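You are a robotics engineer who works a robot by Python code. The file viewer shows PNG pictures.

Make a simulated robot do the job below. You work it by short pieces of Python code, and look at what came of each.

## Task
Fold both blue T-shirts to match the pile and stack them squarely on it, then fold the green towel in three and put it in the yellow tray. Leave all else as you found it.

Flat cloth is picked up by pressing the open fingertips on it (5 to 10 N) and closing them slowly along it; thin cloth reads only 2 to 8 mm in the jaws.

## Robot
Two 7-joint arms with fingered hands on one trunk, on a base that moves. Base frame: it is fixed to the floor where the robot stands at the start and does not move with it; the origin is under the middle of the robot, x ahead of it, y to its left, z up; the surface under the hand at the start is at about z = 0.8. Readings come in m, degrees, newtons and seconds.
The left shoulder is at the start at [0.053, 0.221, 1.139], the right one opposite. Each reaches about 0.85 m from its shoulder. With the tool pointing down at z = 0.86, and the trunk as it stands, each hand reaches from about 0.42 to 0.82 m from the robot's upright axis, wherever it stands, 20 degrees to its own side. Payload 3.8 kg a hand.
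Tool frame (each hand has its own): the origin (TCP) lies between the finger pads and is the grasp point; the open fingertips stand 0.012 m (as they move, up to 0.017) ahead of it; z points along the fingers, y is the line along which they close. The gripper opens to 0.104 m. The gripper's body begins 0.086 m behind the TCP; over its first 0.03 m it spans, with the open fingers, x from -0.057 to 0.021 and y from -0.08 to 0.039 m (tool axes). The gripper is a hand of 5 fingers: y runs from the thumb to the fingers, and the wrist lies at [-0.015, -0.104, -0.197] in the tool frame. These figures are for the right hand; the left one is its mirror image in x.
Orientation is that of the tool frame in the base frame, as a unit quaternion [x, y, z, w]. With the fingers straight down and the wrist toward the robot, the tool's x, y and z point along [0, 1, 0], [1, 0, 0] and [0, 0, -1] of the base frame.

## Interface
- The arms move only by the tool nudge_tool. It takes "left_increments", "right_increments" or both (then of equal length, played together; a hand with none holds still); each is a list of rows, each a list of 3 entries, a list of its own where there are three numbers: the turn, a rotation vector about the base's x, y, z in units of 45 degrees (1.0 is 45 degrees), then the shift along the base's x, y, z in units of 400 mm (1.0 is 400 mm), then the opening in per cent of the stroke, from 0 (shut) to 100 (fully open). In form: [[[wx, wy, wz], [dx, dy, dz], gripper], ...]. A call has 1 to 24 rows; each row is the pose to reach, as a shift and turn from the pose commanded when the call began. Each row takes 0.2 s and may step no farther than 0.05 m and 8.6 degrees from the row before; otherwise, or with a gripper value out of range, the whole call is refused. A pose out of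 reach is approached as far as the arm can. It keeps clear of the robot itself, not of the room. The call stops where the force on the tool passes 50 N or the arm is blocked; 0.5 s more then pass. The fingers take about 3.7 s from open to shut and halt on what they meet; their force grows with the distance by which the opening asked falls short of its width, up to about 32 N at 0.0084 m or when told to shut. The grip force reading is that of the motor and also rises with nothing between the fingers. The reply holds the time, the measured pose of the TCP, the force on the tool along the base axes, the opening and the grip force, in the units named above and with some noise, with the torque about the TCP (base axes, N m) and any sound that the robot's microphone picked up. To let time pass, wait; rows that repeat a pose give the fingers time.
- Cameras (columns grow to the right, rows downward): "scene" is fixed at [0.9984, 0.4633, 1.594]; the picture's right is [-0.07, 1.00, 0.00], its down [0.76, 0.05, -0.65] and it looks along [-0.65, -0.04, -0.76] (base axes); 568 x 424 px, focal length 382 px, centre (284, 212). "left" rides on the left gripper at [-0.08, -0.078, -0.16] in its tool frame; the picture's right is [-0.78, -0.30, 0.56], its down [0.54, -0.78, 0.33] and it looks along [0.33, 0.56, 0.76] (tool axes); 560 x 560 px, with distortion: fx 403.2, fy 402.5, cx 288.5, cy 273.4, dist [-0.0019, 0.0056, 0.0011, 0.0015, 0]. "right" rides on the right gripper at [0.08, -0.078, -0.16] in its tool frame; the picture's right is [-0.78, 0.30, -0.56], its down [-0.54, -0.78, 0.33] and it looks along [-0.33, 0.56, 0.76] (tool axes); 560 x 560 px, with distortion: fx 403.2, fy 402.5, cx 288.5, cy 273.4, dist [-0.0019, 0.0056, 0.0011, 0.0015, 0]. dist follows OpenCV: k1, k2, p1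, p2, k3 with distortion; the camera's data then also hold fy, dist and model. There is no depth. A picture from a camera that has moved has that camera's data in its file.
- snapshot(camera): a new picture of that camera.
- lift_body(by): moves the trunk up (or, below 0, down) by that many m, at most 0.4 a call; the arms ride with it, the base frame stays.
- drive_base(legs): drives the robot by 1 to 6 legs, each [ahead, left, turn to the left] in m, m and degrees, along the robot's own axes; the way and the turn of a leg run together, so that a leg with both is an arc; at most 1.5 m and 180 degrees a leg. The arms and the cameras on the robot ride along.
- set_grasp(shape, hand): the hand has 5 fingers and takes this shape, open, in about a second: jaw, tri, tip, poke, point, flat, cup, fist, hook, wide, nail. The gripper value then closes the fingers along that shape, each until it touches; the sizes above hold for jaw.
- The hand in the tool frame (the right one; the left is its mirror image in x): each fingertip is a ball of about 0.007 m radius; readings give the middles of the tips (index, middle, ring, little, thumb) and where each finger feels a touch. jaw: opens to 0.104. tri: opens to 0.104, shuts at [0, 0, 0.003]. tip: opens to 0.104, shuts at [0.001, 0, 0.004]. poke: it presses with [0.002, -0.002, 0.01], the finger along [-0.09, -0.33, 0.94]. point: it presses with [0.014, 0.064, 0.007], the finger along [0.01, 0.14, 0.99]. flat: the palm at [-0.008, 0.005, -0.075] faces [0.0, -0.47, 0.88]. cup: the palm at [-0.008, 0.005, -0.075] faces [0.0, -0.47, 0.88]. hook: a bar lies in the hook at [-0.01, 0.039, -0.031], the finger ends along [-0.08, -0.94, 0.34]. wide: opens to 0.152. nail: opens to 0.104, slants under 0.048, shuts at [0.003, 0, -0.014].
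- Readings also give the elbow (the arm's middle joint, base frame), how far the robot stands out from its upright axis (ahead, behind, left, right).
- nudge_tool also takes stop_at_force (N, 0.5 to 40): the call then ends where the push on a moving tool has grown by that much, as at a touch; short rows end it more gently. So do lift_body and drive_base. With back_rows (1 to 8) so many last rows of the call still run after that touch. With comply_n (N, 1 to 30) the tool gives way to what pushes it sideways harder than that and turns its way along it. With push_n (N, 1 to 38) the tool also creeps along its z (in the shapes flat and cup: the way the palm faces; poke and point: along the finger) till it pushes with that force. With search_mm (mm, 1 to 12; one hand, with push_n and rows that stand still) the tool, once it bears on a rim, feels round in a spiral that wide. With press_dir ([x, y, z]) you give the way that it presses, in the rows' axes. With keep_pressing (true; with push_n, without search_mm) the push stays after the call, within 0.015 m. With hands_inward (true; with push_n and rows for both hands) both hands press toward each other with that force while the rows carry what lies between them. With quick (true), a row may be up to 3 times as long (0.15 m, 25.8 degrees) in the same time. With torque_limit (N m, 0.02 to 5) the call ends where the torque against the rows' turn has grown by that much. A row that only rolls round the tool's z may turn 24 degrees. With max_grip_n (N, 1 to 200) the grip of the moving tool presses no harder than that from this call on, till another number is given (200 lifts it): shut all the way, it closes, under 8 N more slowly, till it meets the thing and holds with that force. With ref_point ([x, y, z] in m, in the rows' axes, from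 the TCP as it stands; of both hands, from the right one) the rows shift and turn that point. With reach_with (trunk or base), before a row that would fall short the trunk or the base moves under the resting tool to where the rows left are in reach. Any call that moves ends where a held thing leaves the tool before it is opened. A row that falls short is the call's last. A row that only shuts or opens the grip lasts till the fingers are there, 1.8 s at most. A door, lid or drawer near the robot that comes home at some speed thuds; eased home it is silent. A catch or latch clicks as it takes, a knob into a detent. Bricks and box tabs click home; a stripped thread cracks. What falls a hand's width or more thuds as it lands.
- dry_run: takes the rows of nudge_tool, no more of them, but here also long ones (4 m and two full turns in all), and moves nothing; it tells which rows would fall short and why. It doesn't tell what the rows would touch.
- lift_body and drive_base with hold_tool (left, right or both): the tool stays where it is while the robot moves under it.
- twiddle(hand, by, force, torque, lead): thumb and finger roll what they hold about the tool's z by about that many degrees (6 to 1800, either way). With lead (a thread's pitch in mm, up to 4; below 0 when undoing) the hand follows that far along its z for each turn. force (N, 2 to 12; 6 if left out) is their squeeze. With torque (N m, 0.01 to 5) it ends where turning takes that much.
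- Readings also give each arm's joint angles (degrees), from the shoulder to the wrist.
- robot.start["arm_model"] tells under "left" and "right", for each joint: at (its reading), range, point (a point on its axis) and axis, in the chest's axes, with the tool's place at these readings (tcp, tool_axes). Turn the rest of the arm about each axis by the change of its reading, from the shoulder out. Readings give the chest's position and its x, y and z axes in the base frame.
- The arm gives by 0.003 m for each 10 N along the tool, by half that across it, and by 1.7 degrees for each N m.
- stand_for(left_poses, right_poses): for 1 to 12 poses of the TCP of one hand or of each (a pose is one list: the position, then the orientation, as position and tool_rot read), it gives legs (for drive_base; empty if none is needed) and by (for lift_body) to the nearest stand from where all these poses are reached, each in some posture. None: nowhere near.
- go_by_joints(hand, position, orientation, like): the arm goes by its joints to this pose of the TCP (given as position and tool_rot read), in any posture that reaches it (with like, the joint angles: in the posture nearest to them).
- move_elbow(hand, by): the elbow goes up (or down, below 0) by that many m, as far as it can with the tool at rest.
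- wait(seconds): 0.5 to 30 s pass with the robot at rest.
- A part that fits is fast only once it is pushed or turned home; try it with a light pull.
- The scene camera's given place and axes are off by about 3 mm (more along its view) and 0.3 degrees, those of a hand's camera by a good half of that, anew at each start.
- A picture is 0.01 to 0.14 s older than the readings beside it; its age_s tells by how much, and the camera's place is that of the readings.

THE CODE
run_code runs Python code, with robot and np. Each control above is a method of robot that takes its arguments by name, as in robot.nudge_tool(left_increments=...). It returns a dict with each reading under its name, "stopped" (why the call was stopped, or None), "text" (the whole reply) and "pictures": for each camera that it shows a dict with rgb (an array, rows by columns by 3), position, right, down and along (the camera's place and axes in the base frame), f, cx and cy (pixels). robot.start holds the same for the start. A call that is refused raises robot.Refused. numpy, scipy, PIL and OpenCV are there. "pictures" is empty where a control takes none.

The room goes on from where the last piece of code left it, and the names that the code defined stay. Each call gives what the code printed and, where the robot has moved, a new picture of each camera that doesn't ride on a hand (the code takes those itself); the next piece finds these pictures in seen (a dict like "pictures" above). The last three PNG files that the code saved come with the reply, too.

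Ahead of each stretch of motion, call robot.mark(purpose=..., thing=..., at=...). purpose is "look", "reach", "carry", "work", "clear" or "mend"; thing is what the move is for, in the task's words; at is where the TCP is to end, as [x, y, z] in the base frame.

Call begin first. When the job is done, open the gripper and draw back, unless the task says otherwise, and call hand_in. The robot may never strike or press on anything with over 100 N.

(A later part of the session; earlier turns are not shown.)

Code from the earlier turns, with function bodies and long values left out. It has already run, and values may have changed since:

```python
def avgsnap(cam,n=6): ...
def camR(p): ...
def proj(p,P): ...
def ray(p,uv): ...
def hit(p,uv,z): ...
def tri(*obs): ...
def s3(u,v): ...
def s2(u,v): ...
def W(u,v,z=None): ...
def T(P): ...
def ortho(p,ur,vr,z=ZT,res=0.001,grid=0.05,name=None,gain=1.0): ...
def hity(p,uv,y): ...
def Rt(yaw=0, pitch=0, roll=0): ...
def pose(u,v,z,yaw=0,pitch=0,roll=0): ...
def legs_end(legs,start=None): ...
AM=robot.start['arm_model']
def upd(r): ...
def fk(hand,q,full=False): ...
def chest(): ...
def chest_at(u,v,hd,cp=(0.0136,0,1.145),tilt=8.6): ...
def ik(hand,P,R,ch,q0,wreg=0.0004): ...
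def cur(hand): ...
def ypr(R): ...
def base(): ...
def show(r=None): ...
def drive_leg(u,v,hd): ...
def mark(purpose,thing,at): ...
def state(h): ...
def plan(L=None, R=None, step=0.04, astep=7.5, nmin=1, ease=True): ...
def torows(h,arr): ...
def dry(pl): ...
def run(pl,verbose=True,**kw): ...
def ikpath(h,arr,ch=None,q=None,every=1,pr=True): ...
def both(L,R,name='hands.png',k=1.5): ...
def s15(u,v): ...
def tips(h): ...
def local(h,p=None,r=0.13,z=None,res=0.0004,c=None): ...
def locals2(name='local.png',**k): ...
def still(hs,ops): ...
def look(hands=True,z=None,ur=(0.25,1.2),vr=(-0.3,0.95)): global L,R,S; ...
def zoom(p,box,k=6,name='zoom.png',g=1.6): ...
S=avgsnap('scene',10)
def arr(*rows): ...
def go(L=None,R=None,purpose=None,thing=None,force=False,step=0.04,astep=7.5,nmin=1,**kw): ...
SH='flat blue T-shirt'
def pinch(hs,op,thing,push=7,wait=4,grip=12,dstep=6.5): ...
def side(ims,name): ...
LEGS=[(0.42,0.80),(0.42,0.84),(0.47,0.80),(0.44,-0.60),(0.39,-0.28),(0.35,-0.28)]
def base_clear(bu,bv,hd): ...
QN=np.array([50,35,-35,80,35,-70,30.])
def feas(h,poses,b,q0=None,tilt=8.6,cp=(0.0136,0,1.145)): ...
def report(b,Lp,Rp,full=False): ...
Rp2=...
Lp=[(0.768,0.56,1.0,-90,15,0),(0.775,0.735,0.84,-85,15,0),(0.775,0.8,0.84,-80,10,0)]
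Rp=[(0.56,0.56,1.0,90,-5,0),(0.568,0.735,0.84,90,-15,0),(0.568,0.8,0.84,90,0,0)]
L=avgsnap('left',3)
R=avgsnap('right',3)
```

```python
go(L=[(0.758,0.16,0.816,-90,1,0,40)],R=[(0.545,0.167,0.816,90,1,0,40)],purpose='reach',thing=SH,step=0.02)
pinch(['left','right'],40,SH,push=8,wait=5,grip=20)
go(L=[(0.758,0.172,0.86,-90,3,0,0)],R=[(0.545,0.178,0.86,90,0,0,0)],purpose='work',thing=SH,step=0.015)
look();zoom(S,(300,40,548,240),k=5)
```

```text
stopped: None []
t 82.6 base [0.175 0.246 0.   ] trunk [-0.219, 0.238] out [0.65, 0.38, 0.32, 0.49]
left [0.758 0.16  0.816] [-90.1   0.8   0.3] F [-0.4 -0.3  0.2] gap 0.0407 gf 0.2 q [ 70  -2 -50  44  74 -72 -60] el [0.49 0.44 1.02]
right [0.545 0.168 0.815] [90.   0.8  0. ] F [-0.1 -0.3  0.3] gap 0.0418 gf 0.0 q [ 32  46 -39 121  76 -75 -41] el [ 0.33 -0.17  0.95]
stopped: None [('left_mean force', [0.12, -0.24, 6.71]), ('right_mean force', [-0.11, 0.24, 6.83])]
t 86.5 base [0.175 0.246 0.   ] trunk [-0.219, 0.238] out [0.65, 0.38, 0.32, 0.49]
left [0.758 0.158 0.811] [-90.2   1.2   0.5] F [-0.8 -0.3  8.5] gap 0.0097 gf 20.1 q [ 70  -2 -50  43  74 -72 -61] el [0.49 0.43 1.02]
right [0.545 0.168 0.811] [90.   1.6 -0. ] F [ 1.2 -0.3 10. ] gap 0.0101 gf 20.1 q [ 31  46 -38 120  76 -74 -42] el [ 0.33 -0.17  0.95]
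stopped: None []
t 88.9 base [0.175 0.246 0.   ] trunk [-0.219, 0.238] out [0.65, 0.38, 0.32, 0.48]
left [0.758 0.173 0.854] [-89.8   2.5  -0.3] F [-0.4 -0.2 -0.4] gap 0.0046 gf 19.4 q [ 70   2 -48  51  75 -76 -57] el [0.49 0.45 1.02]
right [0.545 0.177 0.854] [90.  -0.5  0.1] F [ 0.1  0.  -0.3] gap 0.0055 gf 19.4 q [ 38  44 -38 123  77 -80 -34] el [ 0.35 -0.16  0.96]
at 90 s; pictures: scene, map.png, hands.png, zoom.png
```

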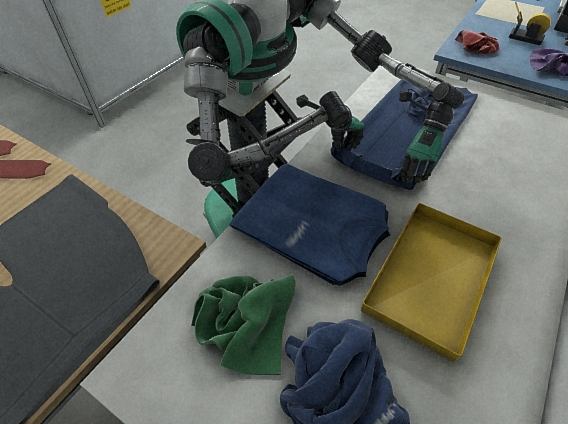

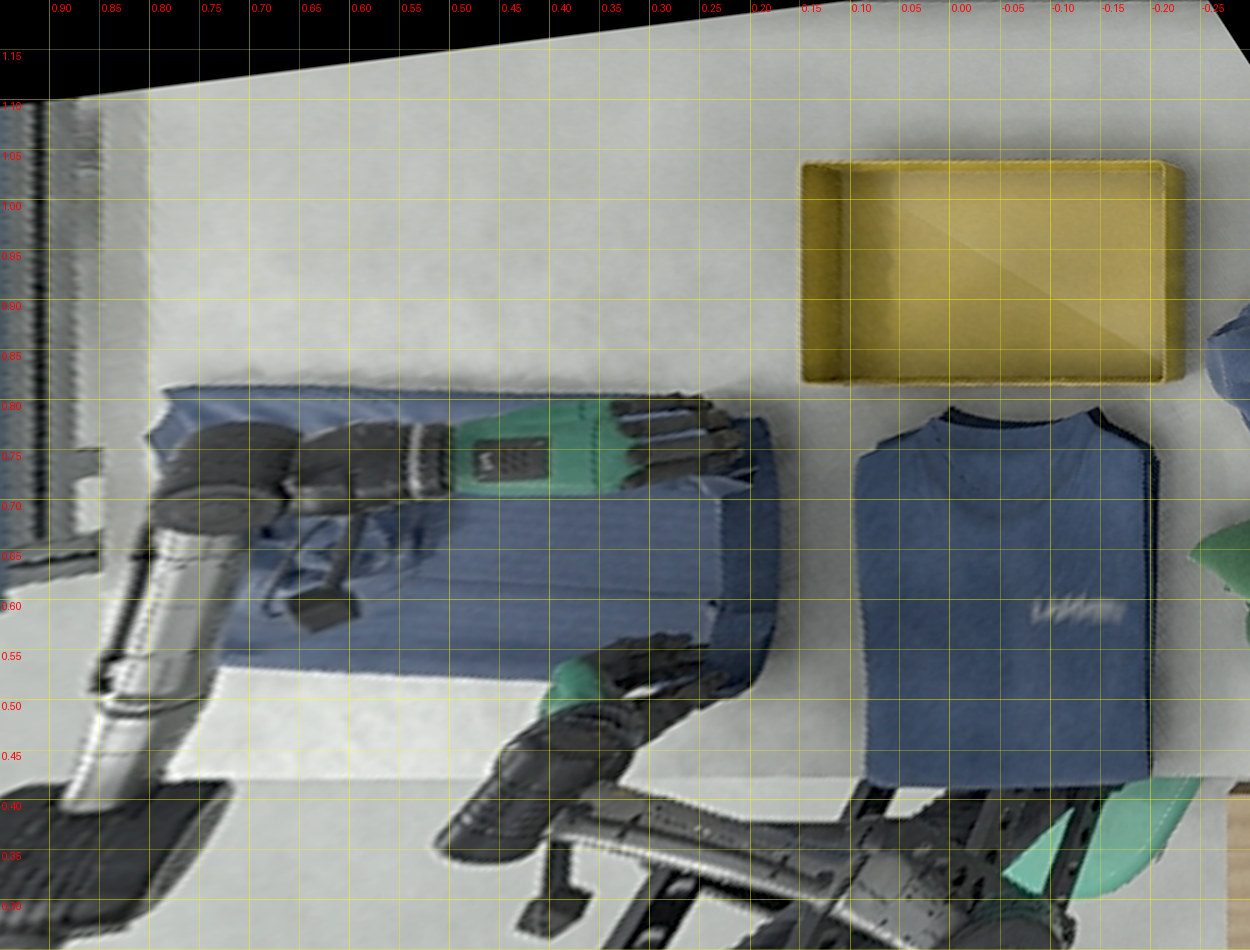

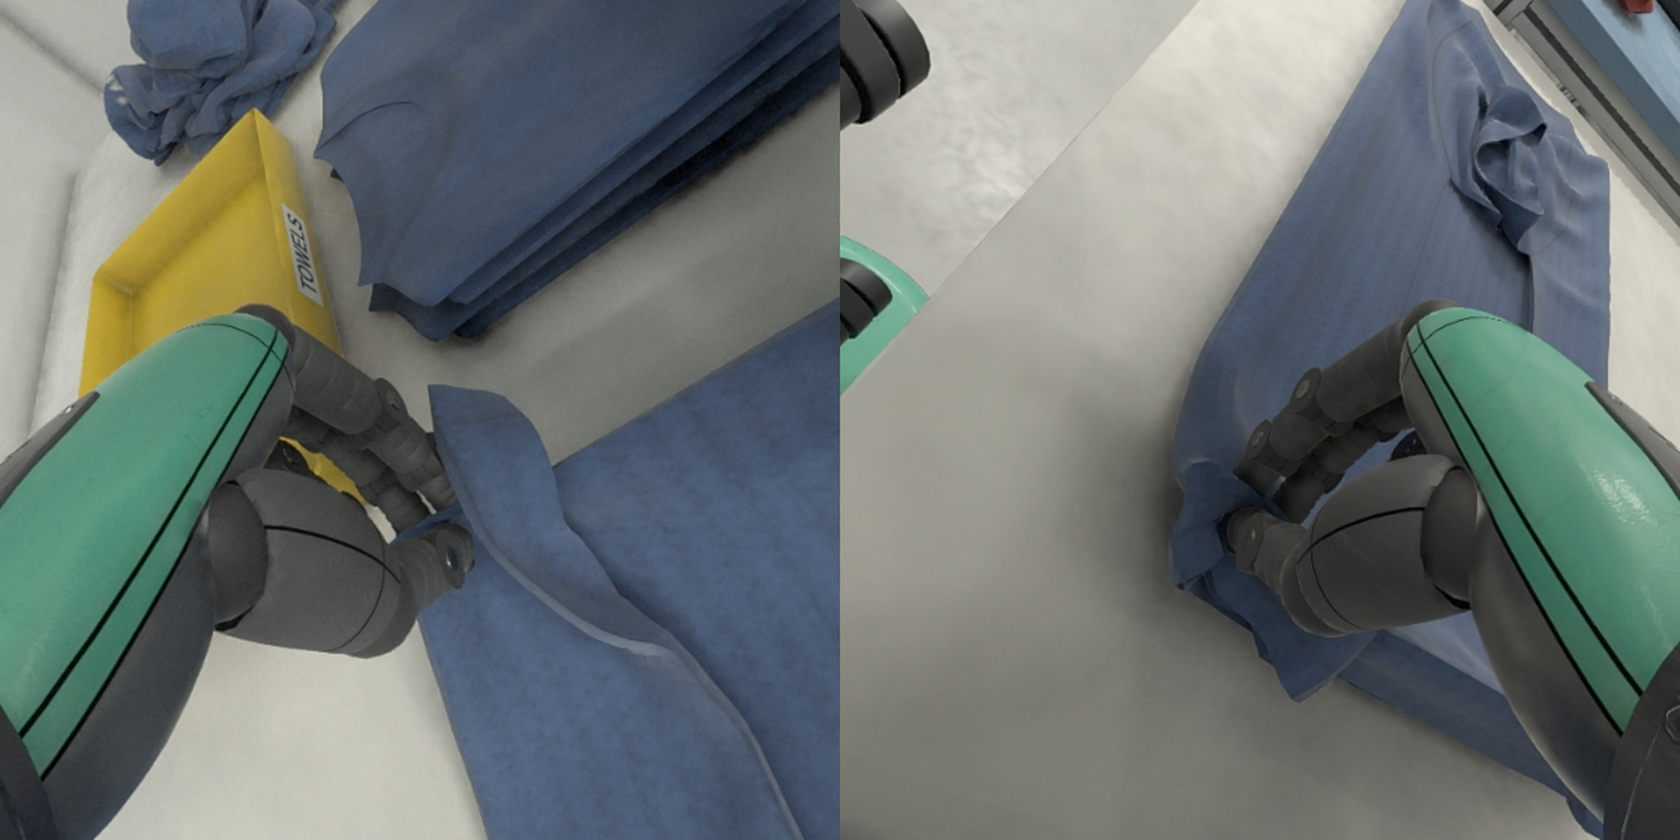

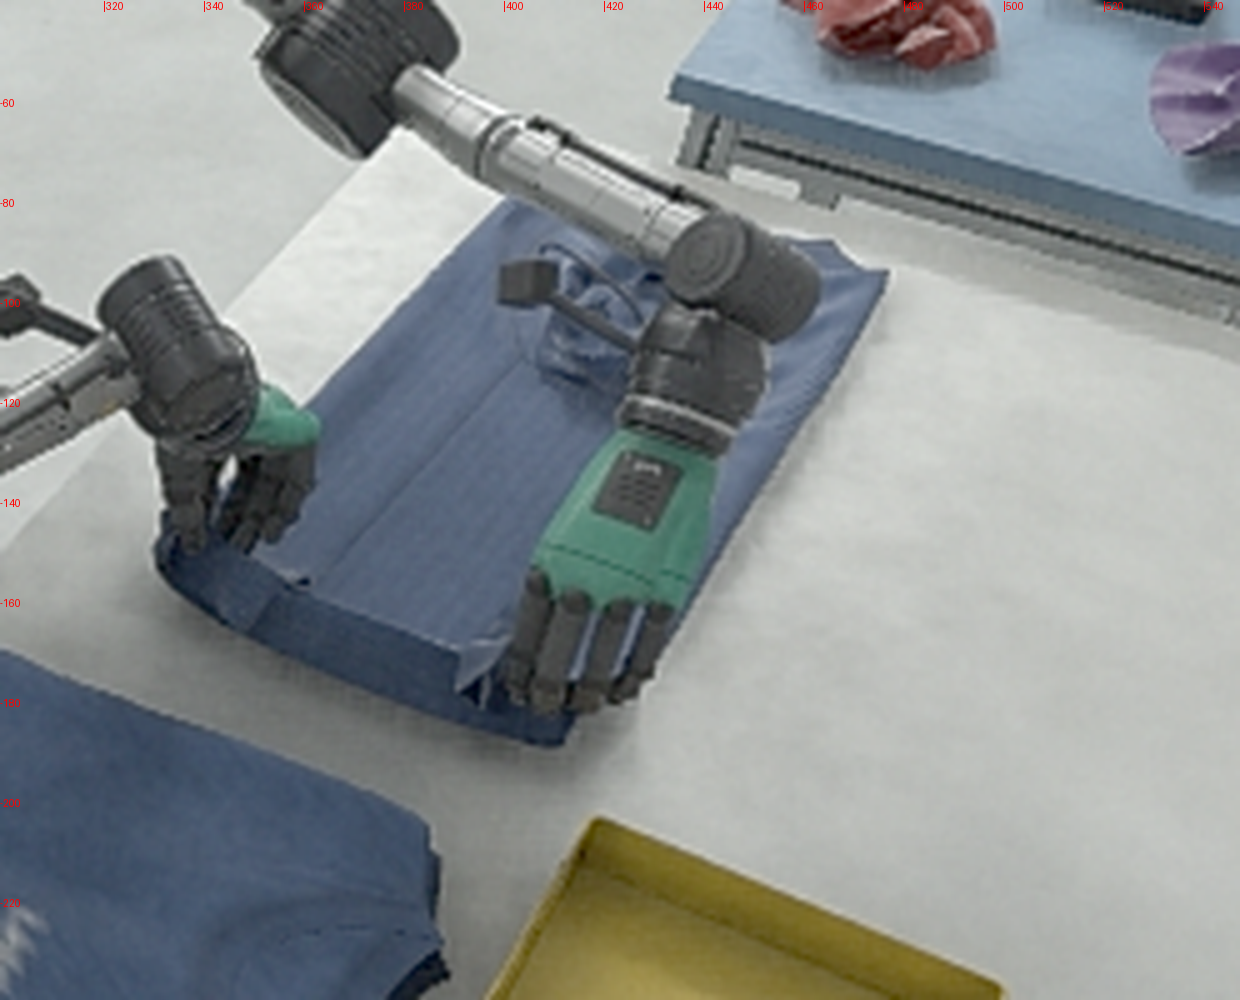

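```python
go(L=[(0.759,0.22,0.94,-90,7,0,0),(0.76,0.30,0.99,-90,10,0,0)],R=[(0.546,0.225,0.94,90,0,0,0),(0.547,0.305,0.99,90,0,0,0)],purpose='work',thing=SH,step=0.03)
mark('work',SH,(0.76,0.59,0.99))
r=upd(robot.drive_base(legs=[drive_leg(0.172,0.53,0)]));show(r)
go(L=[(0.77,0.655,0.93,-88,14,0,0),(0.775,0.688,0.862,-87,18,0,0)],R=[(0.557,0.655,0.93,90,-8,0,0),(0.561,0.688,0.862,90,-15,0,0)],purpose='work',thing=SH,step=0.025)
look();zoom(S,(300,40,548,240),k=5)
```

```text
stopped: None []
t 92.3 base [0.175 0.246 0.   ] trunk [-0.219, 0.238] out [0.65, 0.38, 0.37, 0.36]
left [0.76  0.299 0.99 ] [-90.1  10.3   0.2] F [-0.3 -0.3 -0.2] gap 0.0046 gf 19.9 q [ 73  19 -35  66  87 -91 -55] el [0.49 0.54 1.04]
right [0.547 0.305 0.99 ] [89.9 -0.1 -0.2] F [ 0.1 -0.2 -0.5] gap 0.0053 gf 19.7 q [ 63  19 -46 115  75 -92 -12] el [ 0.47 -0.05  0.99]
stopped: None []
t 94.6 base [ 0.166  0.527 -0.2  ] trunk [-0.219, 0.237] out [0.65, 0.38, 0.37, 0.36]
left [0.758 0.579 0.99 ] [-90.1  10.1   0.2] F [-0.1 -0.  -0.6] gap 0.0046 gf 20.3 q [ 73  18 -35  66  86 -91 -55] el [0.49 0.82 1.04]
right [0.545 0.585 0.99 ] [89.9 -0.  -0.3] F [ 0.1 -0.3 -0.5] gap 0.0053 gf 20.7 q [ 63  19 -46 116  75 -92 -12] el [0.46 0.23 0.99]
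stopped: None []
t 97.5 base [ 0.166  0.527 -0.2  ] trunk [-0.219, 0.237] out [0.67, 0.38, 0.4, 0.35]
left [0.775 0.689 0.862] [-86.9  17.8   0.1] F [-0.3 -0.1 -0.2] gap 0.0046 gf 20.2 q [ 61  25 -28  53  91 -88 -79] el [0.45 0.86 1.  ]
right [0.561 0.69  0.862] [ 90.2 -14.9   0. ] F [ 0.  -0.2 -0.4] gap 0.0053 gf 20.0 q [ 68   0 -69  87  62 -85 -13] el [0.48 0.33 1.  ]
at 98 s; pictures: scene, map.png, hands.png, zoom.png
```

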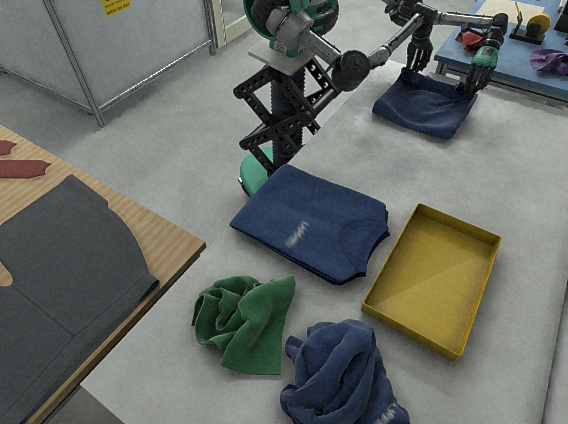

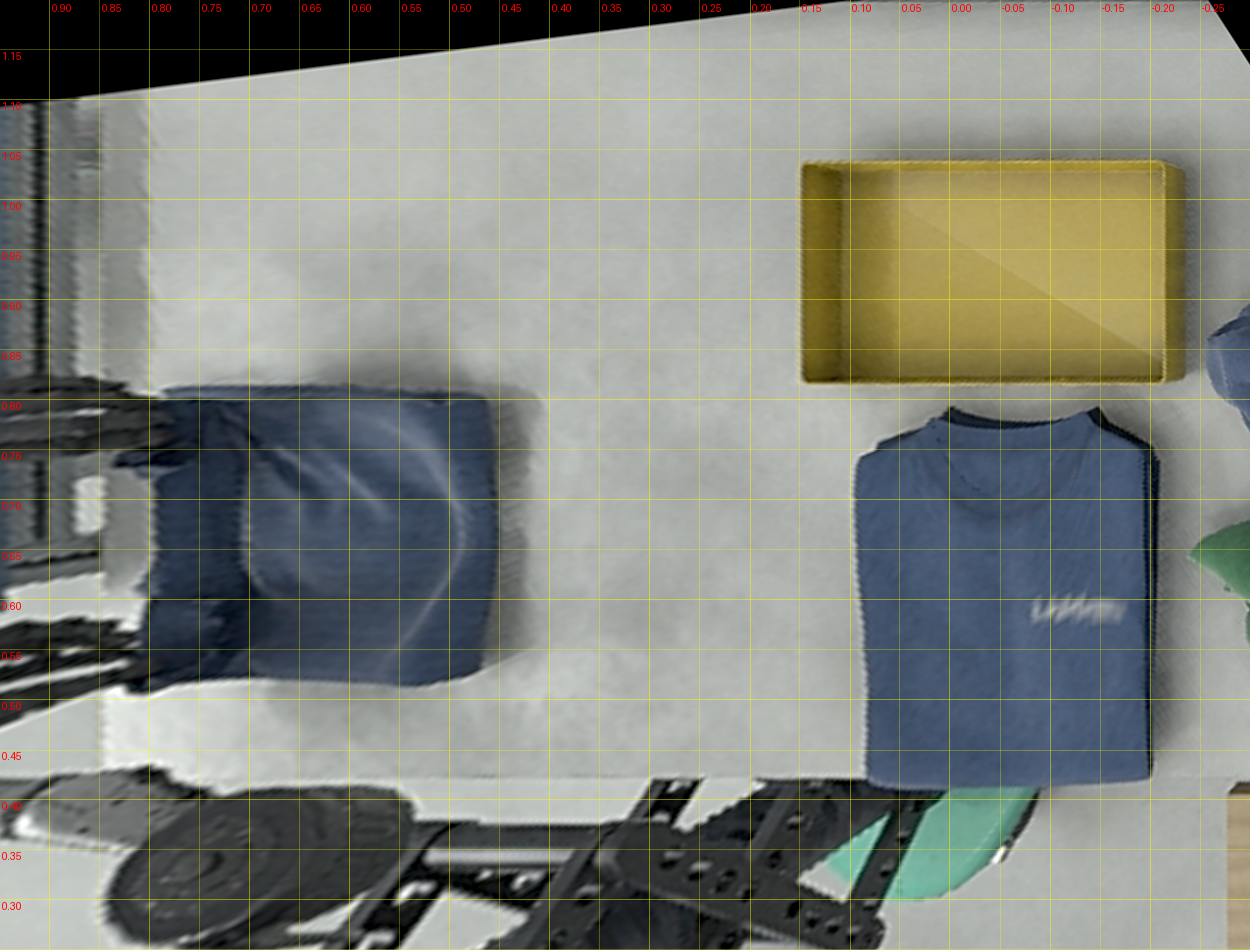

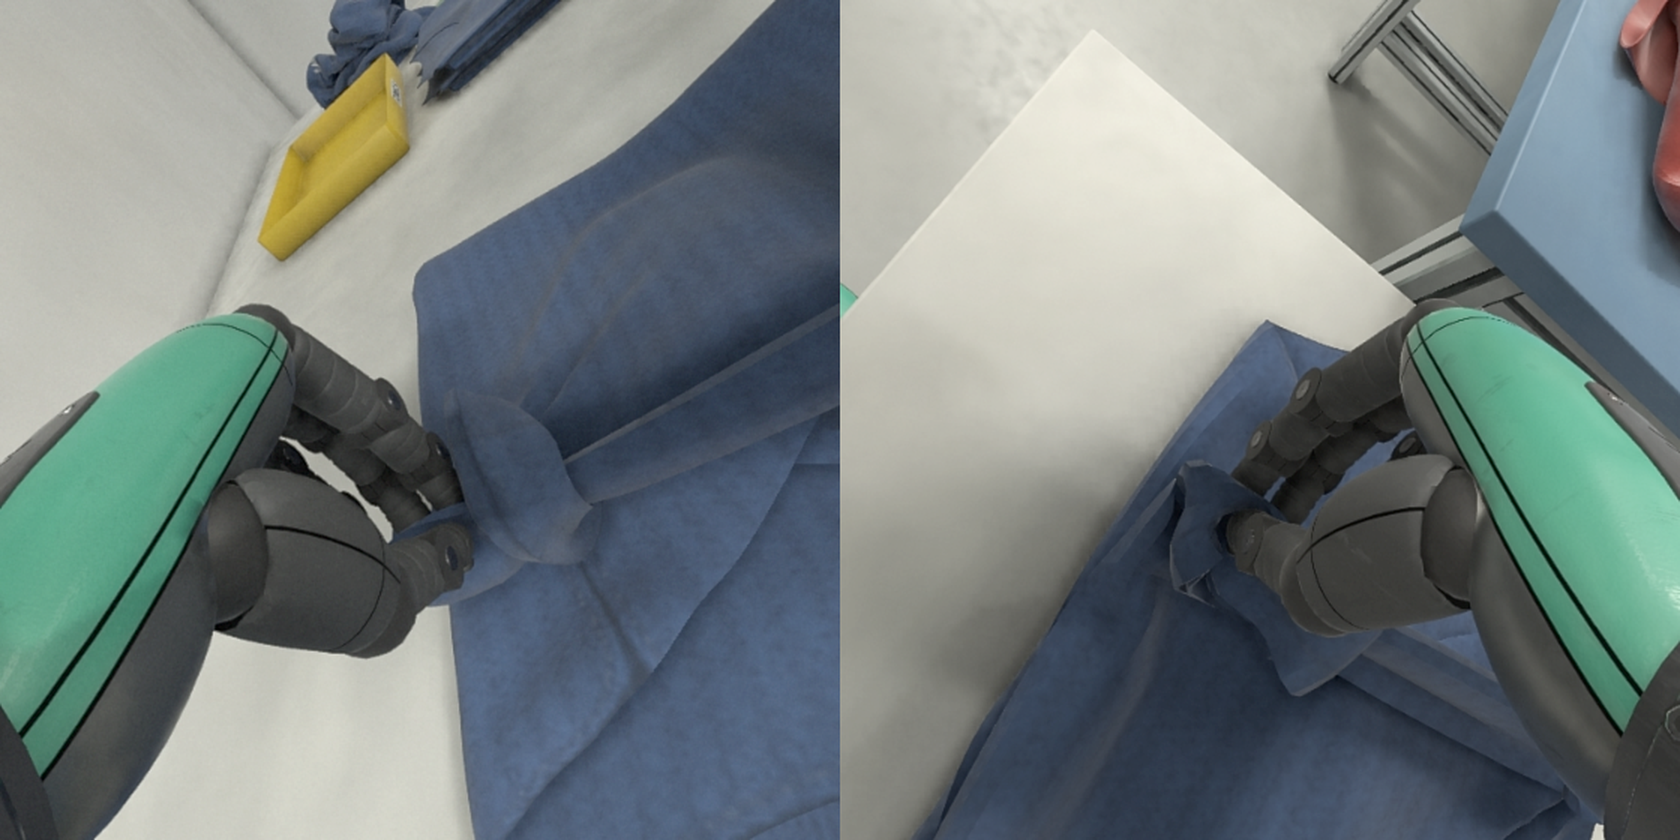

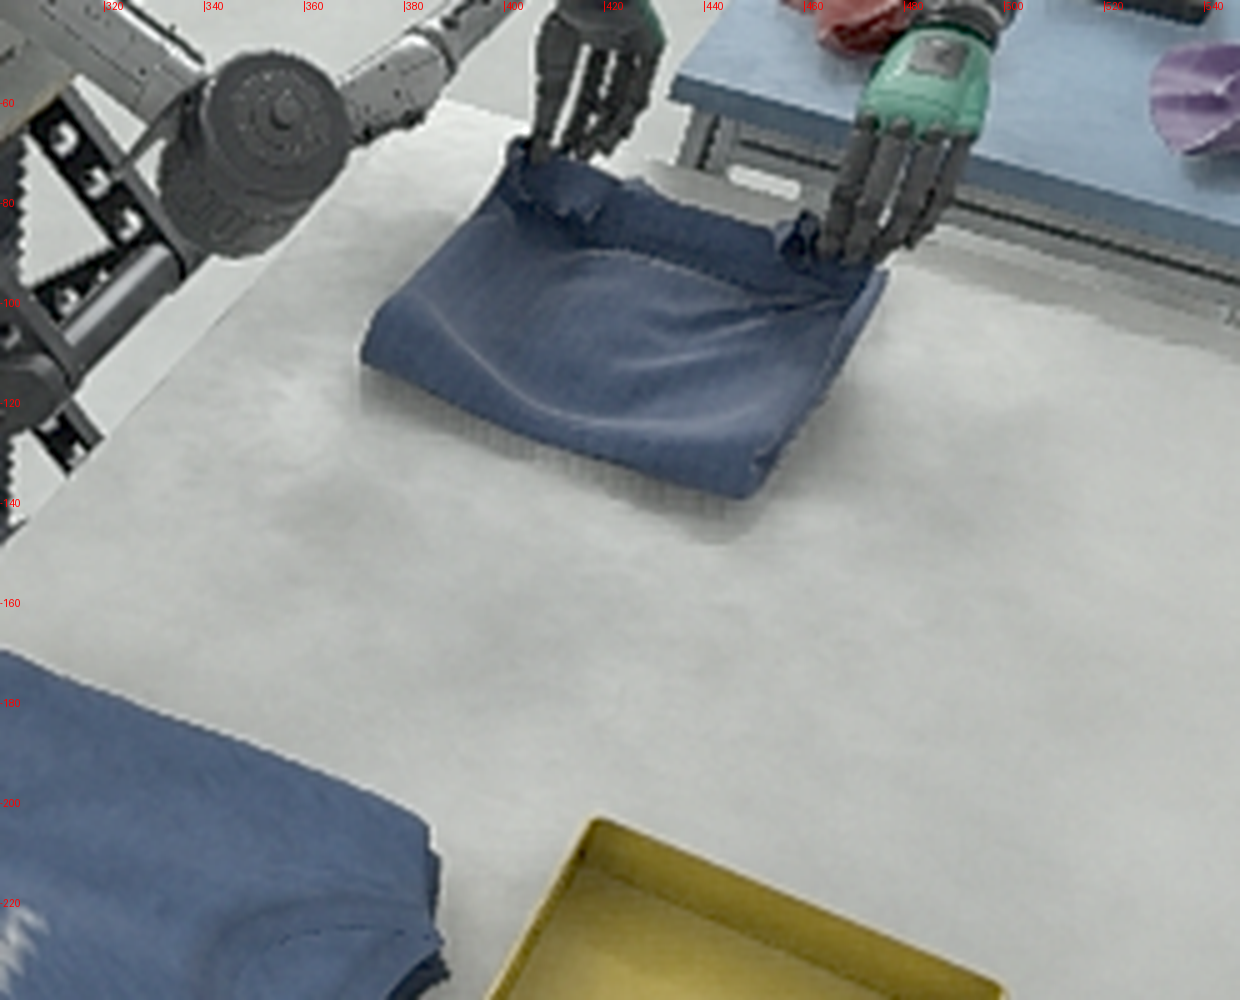

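```python
pl={'left':arr((0.776,0.694,0.852,-87,18,0,0),(0.777,0.70,0.842,-87,16,0,0),(0.777,0.705,0.838,-87,12,0,8),(0.777,0.712,0.836,-87,8,0,16),(0.777,0.72,0.834,-87,5,0,22)),
    'right':arr((0.562,0.694,0.852,90,-15,0,0),(0.563,0.70,0.842,90,-15,0,0),(0.563,0.705,0.838,90,-12,0,8),(0.563,0.712,0.836,90,-8,0,16),(0.563,0.72,0.834,90,-4,0,22))}
mark('work',SH,(0.777,0.80,0.87));print(dry(pl));run(pl,verbose=False)
go(L=[(0.777,0.76,0.833,-85,3,0,22),(0.777,0.80,0.834,-83,2,0,22),(0.777,0.812,0.885,-82,2,0,26)],R=[(0.565,0.755,0.833,90,0,0,22),(0.566,0.795,0.834,88,0,0,22),(0.566,0.80,0.885,84,0,0,26)],step=0.014)
look();zoom(S,(300,40,548,240),k=5)
```

```text
[('every row is in reach', '')]
stopped: None []
t 101.9 base [ 0.166  0.527 -0.2  ] trunk [-0.219, 0.237] out [0.67, 0.38, 0.45, 0.35]
left [0.777 0.813 0.885] [-82.3   1.8   0.2] F [-0.4 -0.2 -0.1] gap 0.0264 gf 0.1 q [ 68  34 -31  51  83 -94 -78] el [0.45 0.9  1.03]
right [0.566 0.8   0.884] [84.   0.  -0.2] F [-0.1  0.  -0.4] gap 0.0271 gf 0.0 q [ 86  -7 -86  77  77 -55  -1] el [0.5  0.37 1.08]
at 102 s; pictures: scene, map.png, hands.png, zoom.png
```

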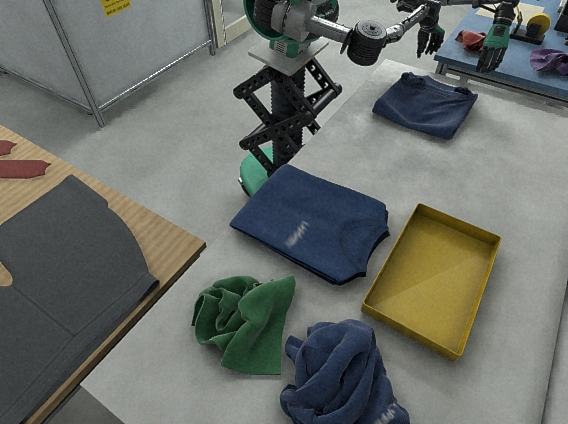

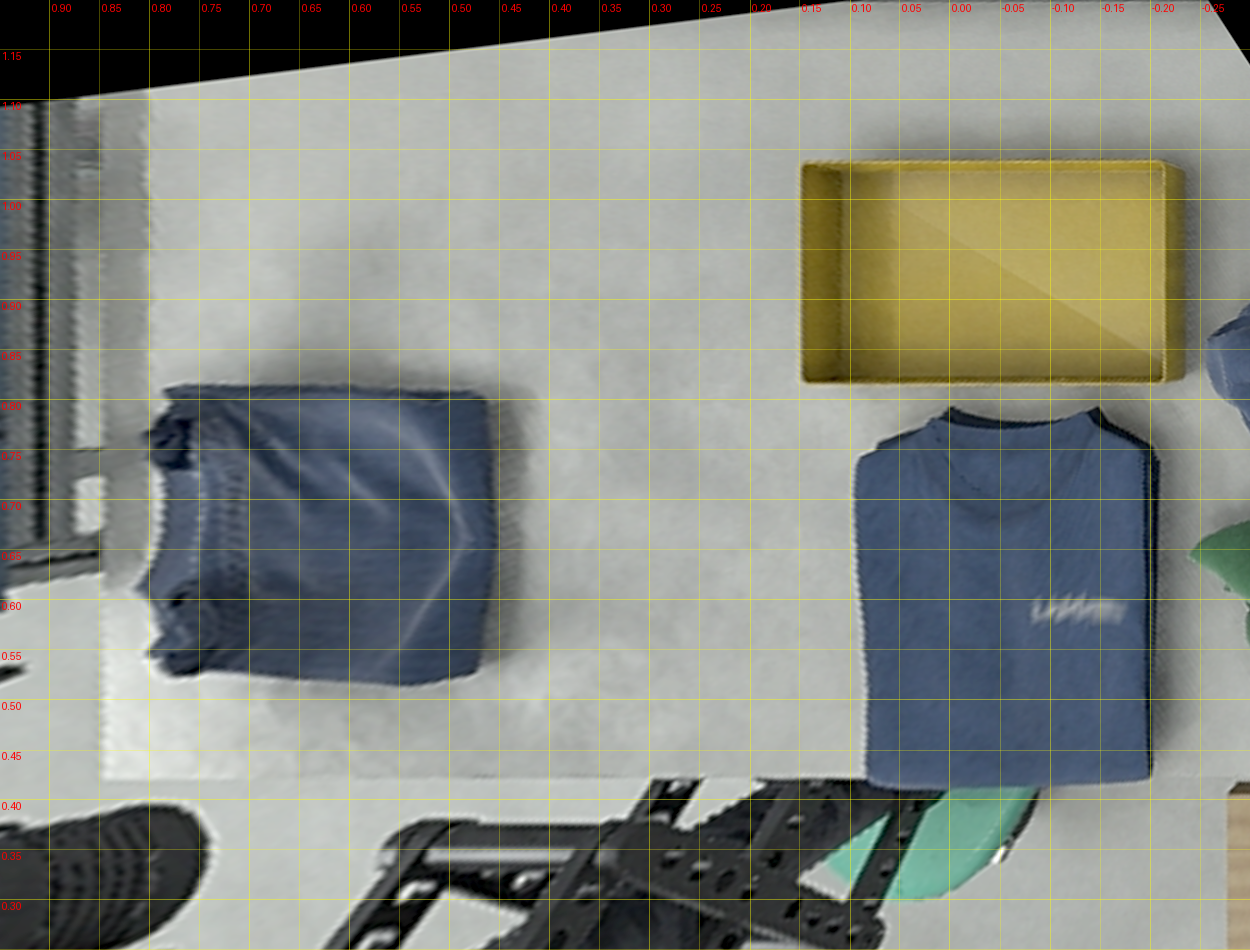

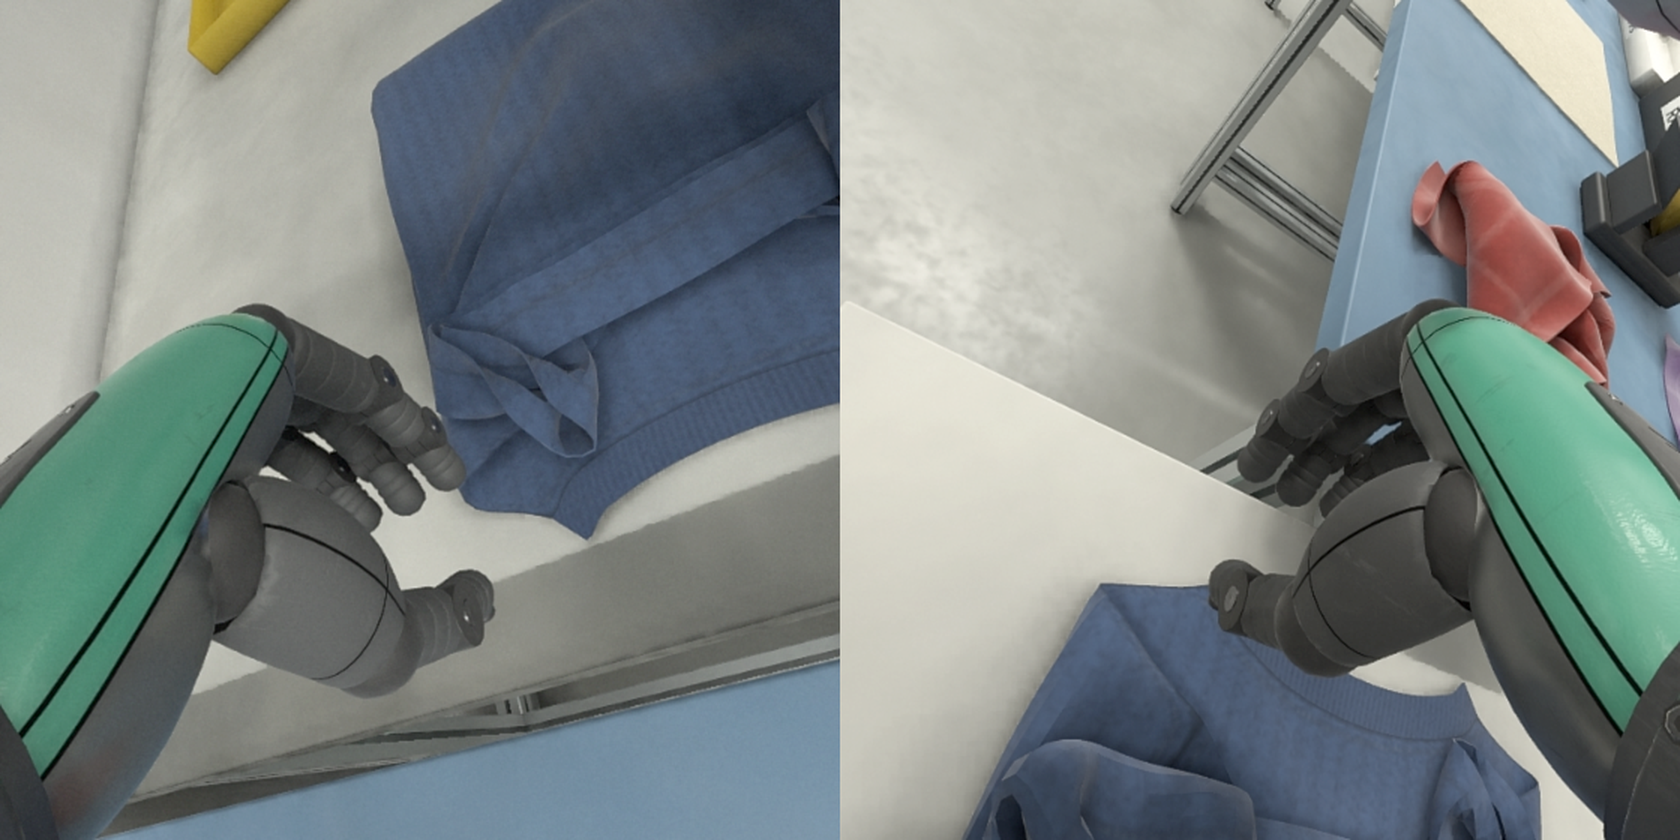

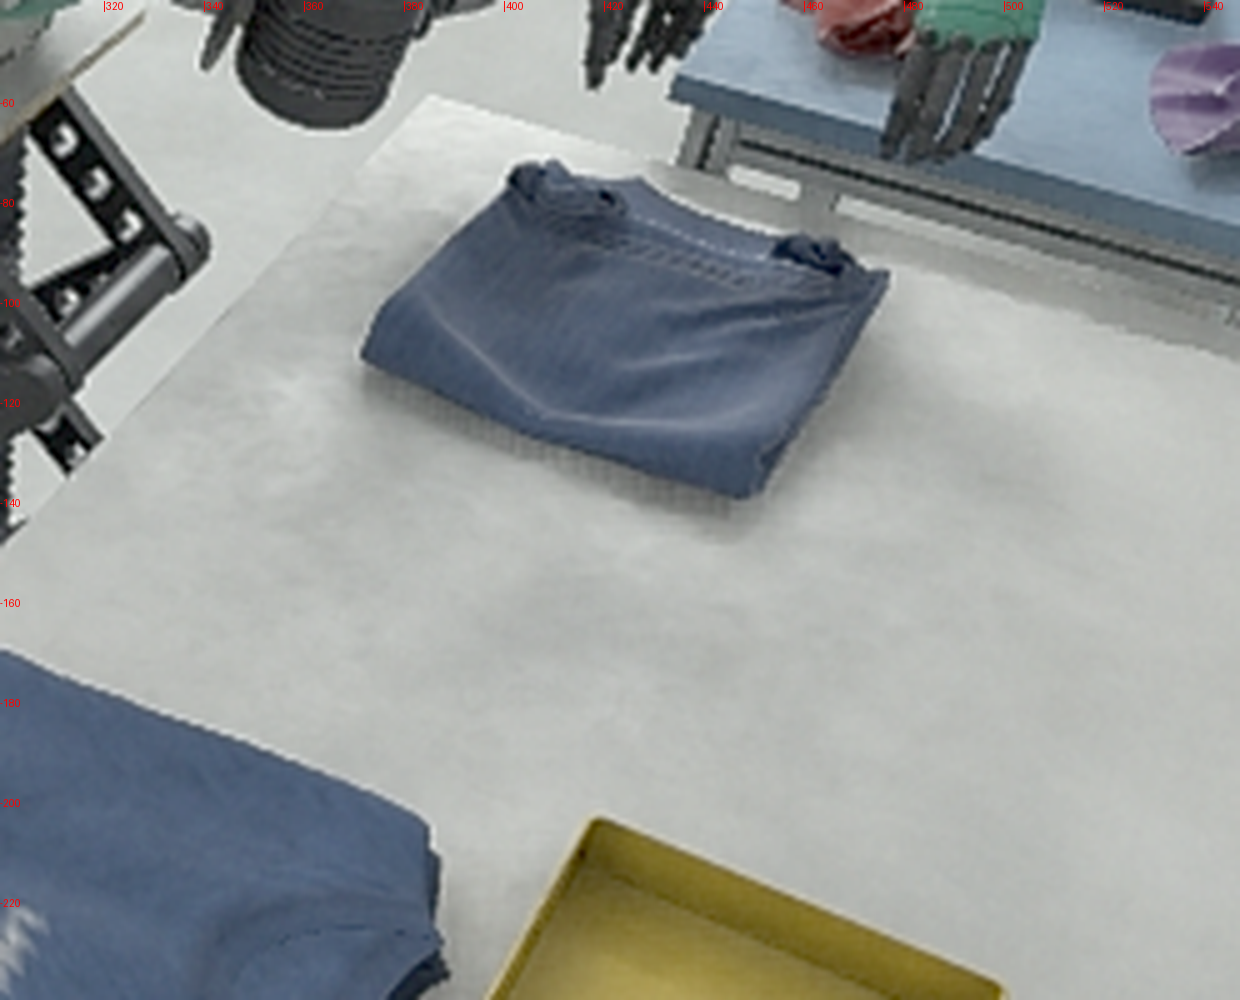

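```python
for y in (-45,-60,-75):
    pl=plan(L=[(0.77,0.6,0.90,-88,0,0,45),(0.765,0.472,0.875,-90,0,0,50),(0.765,0.472,0.815,-90,0,0,50)],R=[(0.58,0.62,0.90,20,0,0,45),(0.565,0.47,0.875,y,0,0,50),(0.565,0.47,0.815,y,0,0,50)],astep=8.3)
    print(y,len(pl['left']),dry(pl))
for b in [(0.166,0.527,0),(0.16,0.55,-15),(0.13,0.55,-20),(0.12,0.58,-15)]:
    for dz,tilt in((0,8.6),(0.12,5)):
        for h,p in(('left',(0.765,0.472,0.81,-90,0,0)),('right',(0.565,0.47,0.81,-65,0,0))):
            x=feas(h,[p],b,tilt=tilt,cp=(0.0136*tilt/8.6,0,1.145+dz))[0];print(b,base_clear(*b)[0],dz,h,round(x[0],3),x[2],x[3])
```

```text
-45 19 [('every row is in reach', '')]
-60 20 [('every row is in reach', '')]
-75 22 [('every row is in reach', '')]
(0.166, 0.527, 0) 0.059 0 left 0.0 [ 67  -4 -36  41  62 -78 -66] [0.48 0.71 1.01]
(0.166, 0.527, 0) 0.059 0 right 0.0 [  89   19 -104  110   62 -112  158] [0.5  0.24 1.09]
(0.166, 0.527, 0) 0.059 0.12 left 0.02 [ 66 -11 -47  11  77 -59 -86] [0.47 0.67 1.14]
(0.166, 0.527, 0) 0.059 0.12 right 0.0 [  15    2  -47   95  -28 -112  102] [0.28 0.32 0.98]
(0.16, 0.55, -15) 0.041 0 left 0.0 [ 57  17 -35  65  67 -78 -53] [0.51 0.76 0.97]
(0.16, 0.55, -15) 0.041 0 right 0.0 [  85    7 -100  100   53 -112  143] [0.43 0.24 1.06]
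(0.16, 0.55, -15) 0.041 0.12 left 0.0 [ 52   8 -32  41  64 -66 -72] [0.49 0.72 1.08]
(0.16, 0.55, -15) 0.041 0.12 right 0.0 [  28   -1  -63   85  -15 -109  105] [0.28 0.32 1.  ]
(0.13, 0.55, -20) 0.063 0 left 0.0 [ 58  21 -31  61  67 -78 -56] [0.5  0.75 0.98]
(0.13, 0.55, -20) 0.063 0 right 0.0 [  79    0  -94   89   43 -112  131] [0.37 0.26 1.04]
(0.13, 0.55, -20) 0.063 0.12 left 0.0 [ 54  11 -27  34  64 -66 -76] [0.49 0.7  1.09]
(0.13, 0.55, -20) 0.063 0.12 right 0.0 [  34   -8  -65   73  -13 -104  104] [0.26 0.34 1.02]
(0.12, 0.58, -15) 0.055 0 left 0.0 [ 68   6 -32  40  62 -76 -63] [0.49 0.73 1.01]
(0.12, 0.58, -15) 0.055 0 right 0.0 [  79   10  -92   95   43 -112  131] [0.37 0.26 1.04]
(0.12, 0.58, -15) 0.055 0.12 left 0.021 [ 67  -1 -45  11  81 -57 -84] [0.47 0.69 1.14]
(0.12, 0.58, -15) 0.055 0.12 right 0.0 [  33    0  -60   79  -12 -104  102] [0.26 0.34 1.01]
at 102 s; pictures: scene
```

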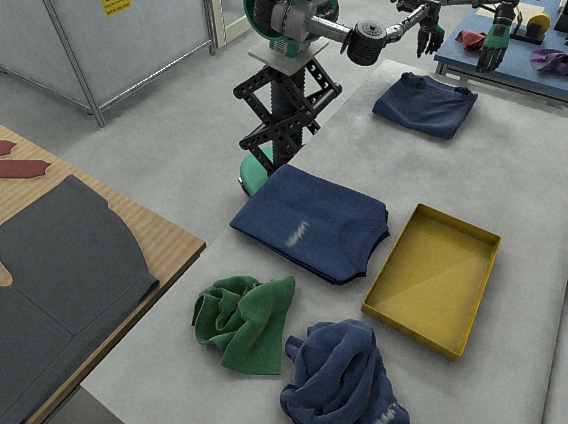

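```python
go(L=[(0.772,0.62,0.905,-87,0,0,45),(0.768,0.475,0.885,-90,0,0,52)],R=[(0.575,0.63,0.905,15,0,0,45),(0.562,0.475,0.885,-72,0,0,52)],purpose='reach',thing='folded blue T-shirt',astep=8.3)
L=avgsnap('left',3);R=avgsnap('right',3);both(L,R);locals2(z=0.818)
S=avgsnap('scene',6);zoom(S,(300,40,548,240),k=5)
```

```text
stopped: None []
t 107.0 base [ 0.166  0.527 -0.2  ] trunk [-0.219, 0.237] out [0.66, 0.38, 0.35, 0.35]
left [0.768 0.476 0.885] [-89.9   0.4  -0.1] F [-0.3 -0.1 -0.1] gap 0.0528 gf 0.0 q [ 74   2 -45  49  73 -81 -57] el [0.5  0.74 1.04]
right [0.562 0.475 0.885] [-71.8   0.1   0.2] F [-0.1 -0.  -0.2] gap 0.0532 gf 0.0 q [ 116   13 -114  112   90 -102  166] el [0.5  0.27 1.21]
at 107 s; pictures: scene, hands.png, local.png, zoom.png
```

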